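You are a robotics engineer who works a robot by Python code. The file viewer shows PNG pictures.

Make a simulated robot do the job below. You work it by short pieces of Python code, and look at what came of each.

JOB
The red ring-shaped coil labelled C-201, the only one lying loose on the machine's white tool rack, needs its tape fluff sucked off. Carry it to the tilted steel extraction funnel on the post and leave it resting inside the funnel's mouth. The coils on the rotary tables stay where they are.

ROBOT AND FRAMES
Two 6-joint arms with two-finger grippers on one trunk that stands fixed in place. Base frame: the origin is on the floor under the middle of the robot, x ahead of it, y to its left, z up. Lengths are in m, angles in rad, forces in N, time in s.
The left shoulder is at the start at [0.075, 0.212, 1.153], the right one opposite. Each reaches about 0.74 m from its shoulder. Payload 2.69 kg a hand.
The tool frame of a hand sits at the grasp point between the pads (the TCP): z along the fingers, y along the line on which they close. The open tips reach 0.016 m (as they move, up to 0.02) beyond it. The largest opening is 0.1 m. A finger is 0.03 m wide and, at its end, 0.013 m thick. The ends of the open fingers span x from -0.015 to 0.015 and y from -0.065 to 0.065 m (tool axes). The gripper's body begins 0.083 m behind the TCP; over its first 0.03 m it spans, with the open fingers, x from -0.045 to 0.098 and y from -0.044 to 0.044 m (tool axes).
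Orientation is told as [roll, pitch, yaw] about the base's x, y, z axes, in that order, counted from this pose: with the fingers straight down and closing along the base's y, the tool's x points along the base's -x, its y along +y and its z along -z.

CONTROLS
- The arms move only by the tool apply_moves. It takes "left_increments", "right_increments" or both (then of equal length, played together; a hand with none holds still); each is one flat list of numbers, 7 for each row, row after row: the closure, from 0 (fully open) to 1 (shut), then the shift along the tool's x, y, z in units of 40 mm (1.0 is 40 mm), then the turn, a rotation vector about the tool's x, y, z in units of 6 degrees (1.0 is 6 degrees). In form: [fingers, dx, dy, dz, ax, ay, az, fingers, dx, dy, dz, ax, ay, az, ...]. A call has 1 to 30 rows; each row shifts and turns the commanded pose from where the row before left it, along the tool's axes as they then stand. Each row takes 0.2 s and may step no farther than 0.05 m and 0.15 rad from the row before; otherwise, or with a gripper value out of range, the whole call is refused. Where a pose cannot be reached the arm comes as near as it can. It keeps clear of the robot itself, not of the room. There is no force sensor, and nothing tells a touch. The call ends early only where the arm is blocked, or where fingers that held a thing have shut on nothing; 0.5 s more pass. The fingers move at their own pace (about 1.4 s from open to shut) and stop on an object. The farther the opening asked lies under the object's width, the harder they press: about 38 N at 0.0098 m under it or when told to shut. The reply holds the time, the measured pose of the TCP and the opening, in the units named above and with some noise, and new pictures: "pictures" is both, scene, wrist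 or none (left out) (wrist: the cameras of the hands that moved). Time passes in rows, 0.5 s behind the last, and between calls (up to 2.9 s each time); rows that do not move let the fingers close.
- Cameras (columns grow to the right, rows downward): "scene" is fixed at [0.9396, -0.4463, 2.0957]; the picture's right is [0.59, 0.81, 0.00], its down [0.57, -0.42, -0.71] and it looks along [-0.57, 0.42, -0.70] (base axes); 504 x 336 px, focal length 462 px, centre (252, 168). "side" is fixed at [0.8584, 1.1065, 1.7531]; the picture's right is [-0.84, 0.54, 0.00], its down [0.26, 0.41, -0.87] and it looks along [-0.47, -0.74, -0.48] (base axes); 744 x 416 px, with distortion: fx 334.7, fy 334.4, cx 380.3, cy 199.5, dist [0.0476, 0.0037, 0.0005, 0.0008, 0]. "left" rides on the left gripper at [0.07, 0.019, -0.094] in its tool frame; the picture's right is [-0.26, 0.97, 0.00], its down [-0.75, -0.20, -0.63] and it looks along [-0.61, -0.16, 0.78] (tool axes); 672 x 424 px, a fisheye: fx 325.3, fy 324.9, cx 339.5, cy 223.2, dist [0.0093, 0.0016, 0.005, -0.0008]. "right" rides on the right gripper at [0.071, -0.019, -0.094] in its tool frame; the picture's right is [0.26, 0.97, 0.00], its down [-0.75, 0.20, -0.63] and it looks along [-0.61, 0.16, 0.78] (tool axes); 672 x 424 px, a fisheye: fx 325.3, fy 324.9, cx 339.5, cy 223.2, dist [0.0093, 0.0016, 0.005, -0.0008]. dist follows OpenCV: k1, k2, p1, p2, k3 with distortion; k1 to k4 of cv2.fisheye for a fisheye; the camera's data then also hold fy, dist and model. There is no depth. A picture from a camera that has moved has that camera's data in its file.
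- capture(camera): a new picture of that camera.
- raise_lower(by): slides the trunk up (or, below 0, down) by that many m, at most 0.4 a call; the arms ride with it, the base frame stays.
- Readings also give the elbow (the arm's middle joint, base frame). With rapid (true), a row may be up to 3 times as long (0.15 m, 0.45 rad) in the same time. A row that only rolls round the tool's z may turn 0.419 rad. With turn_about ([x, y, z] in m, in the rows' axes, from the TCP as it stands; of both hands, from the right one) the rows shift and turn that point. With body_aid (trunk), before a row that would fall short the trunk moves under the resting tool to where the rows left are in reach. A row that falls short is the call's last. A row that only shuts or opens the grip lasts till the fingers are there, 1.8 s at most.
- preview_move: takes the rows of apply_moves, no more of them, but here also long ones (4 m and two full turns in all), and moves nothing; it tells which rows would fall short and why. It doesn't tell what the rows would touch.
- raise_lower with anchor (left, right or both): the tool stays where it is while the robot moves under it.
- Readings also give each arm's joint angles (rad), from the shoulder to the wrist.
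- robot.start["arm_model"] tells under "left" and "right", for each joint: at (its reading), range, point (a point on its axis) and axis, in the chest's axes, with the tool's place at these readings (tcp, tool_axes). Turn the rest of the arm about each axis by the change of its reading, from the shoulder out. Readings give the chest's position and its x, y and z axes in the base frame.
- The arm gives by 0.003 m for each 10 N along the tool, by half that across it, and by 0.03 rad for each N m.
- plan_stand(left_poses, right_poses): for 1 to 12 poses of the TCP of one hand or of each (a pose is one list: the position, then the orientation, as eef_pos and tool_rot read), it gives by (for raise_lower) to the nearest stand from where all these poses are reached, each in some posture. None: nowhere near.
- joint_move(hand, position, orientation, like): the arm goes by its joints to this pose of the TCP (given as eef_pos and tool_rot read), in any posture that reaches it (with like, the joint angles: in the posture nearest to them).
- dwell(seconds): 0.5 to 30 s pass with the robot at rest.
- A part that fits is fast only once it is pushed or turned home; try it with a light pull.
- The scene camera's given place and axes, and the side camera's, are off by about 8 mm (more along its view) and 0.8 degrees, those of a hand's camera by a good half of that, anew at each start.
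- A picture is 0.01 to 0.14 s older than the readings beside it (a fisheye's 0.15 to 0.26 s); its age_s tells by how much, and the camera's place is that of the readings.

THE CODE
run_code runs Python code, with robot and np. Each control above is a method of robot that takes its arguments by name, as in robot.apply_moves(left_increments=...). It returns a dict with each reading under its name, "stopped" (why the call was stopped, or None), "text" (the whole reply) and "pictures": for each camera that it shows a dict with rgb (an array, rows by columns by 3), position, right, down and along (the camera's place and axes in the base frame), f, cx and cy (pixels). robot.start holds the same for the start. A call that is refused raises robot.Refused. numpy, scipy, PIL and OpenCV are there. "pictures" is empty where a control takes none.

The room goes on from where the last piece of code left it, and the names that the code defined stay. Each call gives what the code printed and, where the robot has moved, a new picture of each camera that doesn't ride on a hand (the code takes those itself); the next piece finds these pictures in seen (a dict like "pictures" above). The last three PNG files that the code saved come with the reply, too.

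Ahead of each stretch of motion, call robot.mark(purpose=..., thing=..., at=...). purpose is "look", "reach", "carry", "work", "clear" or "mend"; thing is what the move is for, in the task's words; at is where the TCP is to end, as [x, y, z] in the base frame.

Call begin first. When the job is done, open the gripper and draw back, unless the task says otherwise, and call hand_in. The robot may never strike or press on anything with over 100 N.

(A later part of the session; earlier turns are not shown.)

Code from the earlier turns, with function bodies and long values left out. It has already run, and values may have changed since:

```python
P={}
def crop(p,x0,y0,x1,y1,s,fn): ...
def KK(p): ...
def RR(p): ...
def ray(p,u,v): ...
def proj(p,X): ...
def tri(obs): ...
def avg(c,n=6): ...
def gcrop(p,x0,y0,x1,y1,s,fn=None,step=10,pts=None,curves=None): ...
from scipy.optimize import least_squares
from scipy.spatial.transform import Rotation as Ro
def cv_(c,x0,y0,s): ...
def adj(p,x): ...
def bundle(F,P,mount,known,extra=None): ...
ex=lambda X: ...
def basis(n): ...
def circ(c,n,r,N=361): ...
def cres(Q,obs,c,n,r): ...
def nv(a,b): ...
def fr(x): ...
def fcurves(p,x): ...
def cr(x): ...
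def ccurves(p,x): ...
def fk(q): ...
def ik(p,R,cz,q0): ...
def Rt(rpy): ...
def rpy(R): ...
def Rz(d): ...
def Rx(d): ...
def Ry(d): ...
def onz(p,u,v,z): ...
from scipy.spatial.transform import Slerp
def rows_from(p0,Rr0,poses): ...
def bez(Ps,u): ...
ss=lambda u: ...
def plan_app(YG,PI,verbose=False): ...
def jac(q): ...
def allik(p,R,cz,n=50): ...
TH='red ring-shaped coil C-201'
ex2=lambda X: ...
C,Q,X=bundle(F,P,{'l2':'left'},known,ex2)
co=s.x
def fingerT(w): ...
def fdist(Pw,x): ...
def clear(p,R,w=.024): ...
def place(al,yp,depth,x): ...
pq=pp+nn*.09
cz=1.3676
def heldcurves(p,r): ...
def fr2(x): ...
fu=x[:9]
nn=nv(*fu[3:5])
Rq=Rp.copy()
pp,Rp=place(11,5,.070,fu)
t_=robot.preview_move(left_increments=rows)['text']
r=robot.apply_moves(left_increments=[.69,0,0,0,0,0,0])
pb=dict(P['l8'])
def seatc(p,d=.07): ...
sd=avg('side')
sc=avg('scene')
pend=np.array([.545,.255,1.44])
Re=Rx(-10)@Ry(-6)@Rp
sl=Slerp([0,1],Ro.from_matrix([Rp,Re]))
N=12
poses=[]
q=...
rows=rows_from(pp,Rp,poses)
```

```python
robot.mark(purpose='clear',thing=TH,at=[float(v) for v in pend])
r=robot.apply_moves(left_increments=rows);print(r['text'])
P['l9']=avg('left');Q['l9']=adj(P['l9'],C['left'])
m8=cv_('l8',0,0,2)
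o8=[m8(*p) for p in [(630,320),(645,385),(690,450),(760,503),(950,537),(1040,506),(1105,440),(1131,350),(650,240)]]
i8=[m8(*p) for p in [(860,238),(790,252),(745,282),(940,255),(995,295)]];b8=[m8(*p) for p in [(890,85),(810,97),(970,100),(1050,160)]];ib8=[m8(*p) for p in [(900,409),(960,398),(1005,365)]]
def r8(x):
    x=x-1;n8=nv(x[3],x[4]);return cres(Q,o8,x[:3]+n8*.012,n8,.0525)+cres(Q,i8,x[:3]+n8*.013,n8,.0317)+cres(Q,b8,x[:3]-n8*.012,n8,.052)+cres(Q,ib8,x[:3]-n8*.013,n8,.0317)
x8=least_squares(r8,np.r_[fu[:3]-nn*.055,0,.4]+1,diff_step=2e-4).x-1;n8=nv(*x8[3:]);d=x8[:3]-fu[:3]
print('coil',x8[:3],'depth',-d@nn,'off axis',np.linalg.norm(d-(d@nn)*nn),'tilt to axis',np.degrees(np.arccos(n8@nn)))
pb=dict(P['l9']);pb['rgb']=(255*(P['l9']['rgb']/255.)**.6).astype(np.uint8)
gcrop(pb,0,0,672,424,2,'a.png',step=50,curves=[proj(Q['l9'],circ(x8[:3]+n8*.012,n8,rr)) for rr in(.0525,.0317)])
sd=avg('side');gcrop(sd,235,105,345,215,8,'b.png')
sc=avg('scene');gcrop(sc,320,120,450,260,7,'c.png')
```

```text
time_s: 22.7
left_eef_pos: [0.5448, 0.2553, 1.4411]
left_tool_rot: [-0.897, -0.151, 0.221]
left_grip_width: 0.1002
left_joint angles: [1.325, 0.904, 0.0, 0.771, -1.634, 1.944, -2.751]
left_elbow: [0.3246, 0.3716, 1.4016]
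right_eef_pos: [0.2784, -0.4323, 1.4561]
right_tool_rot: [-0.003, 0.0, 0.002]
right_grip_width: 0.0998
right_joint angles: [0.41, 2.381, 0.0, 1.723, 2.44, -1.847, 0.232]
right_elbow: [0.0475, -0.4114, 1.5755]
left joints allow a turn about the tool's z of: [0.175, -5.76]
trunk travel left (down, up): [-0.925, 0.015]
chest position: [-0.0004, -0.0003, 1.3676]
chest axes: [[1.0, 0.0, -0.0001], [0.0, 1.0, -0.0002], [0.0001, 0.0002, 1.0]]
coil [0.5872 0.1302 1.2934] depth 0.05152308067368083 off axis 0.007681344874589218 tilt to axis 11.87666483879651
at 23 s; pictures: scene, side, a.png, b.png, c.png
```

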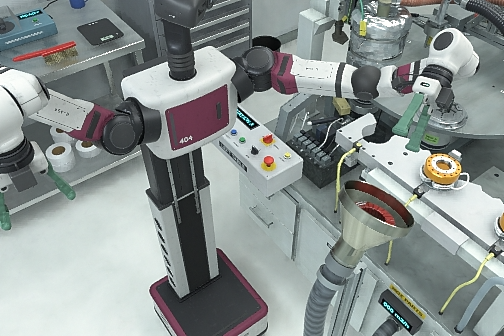

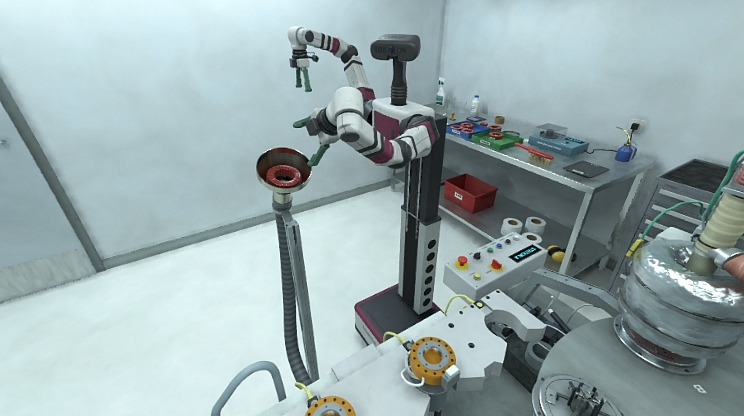

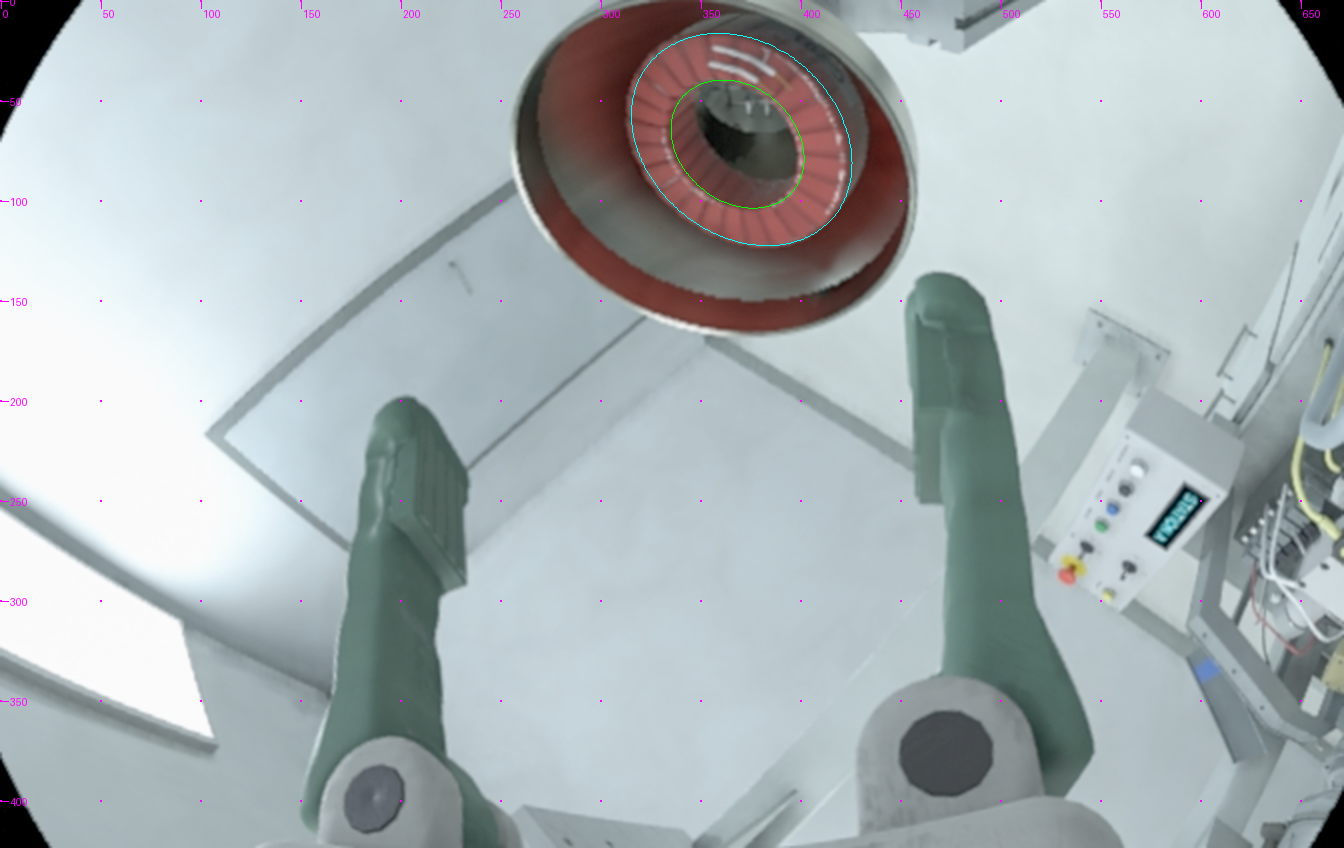

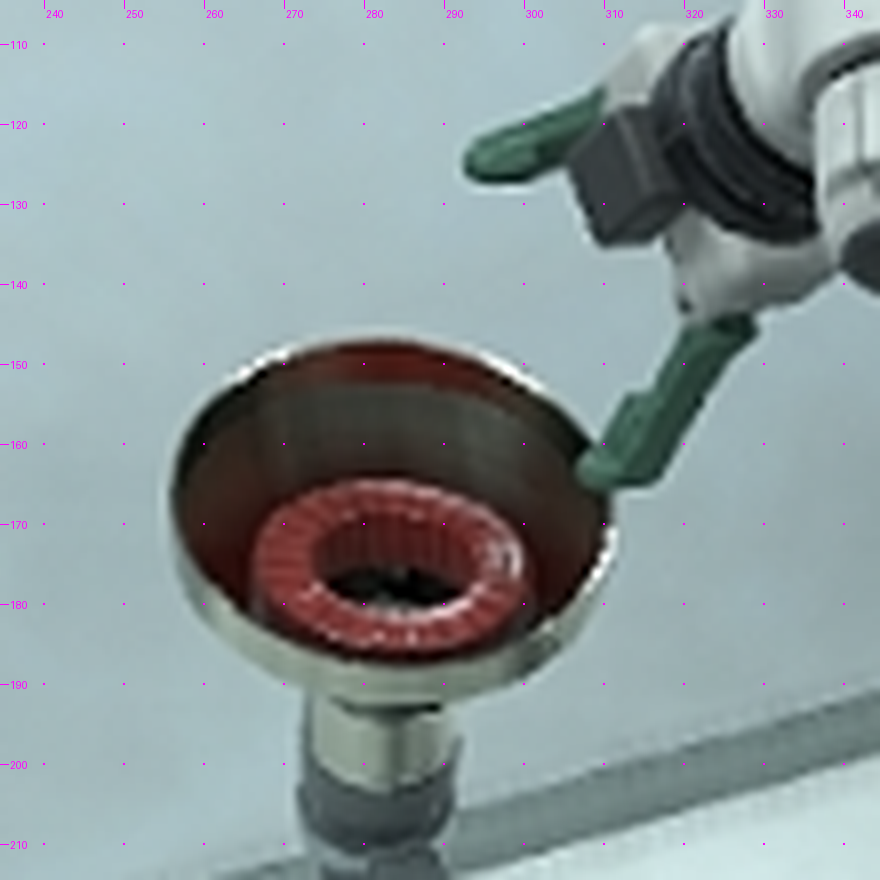

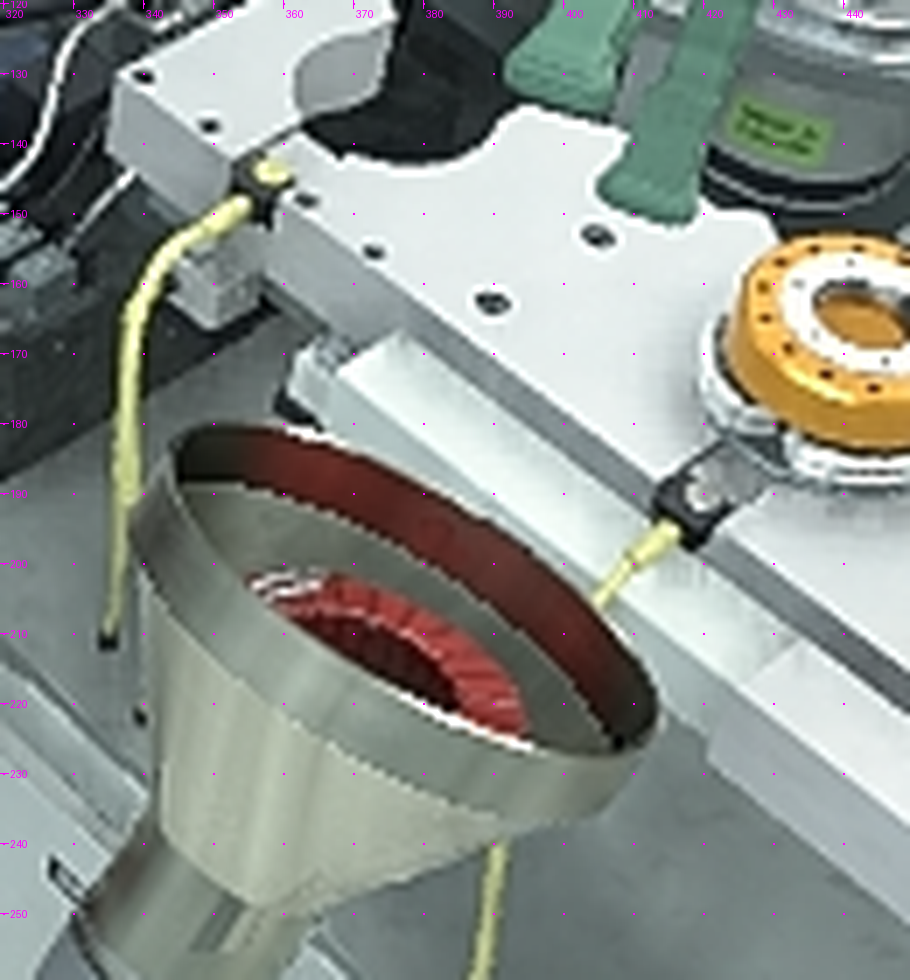

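Request:
hand_in()

```text
Handed in.
```

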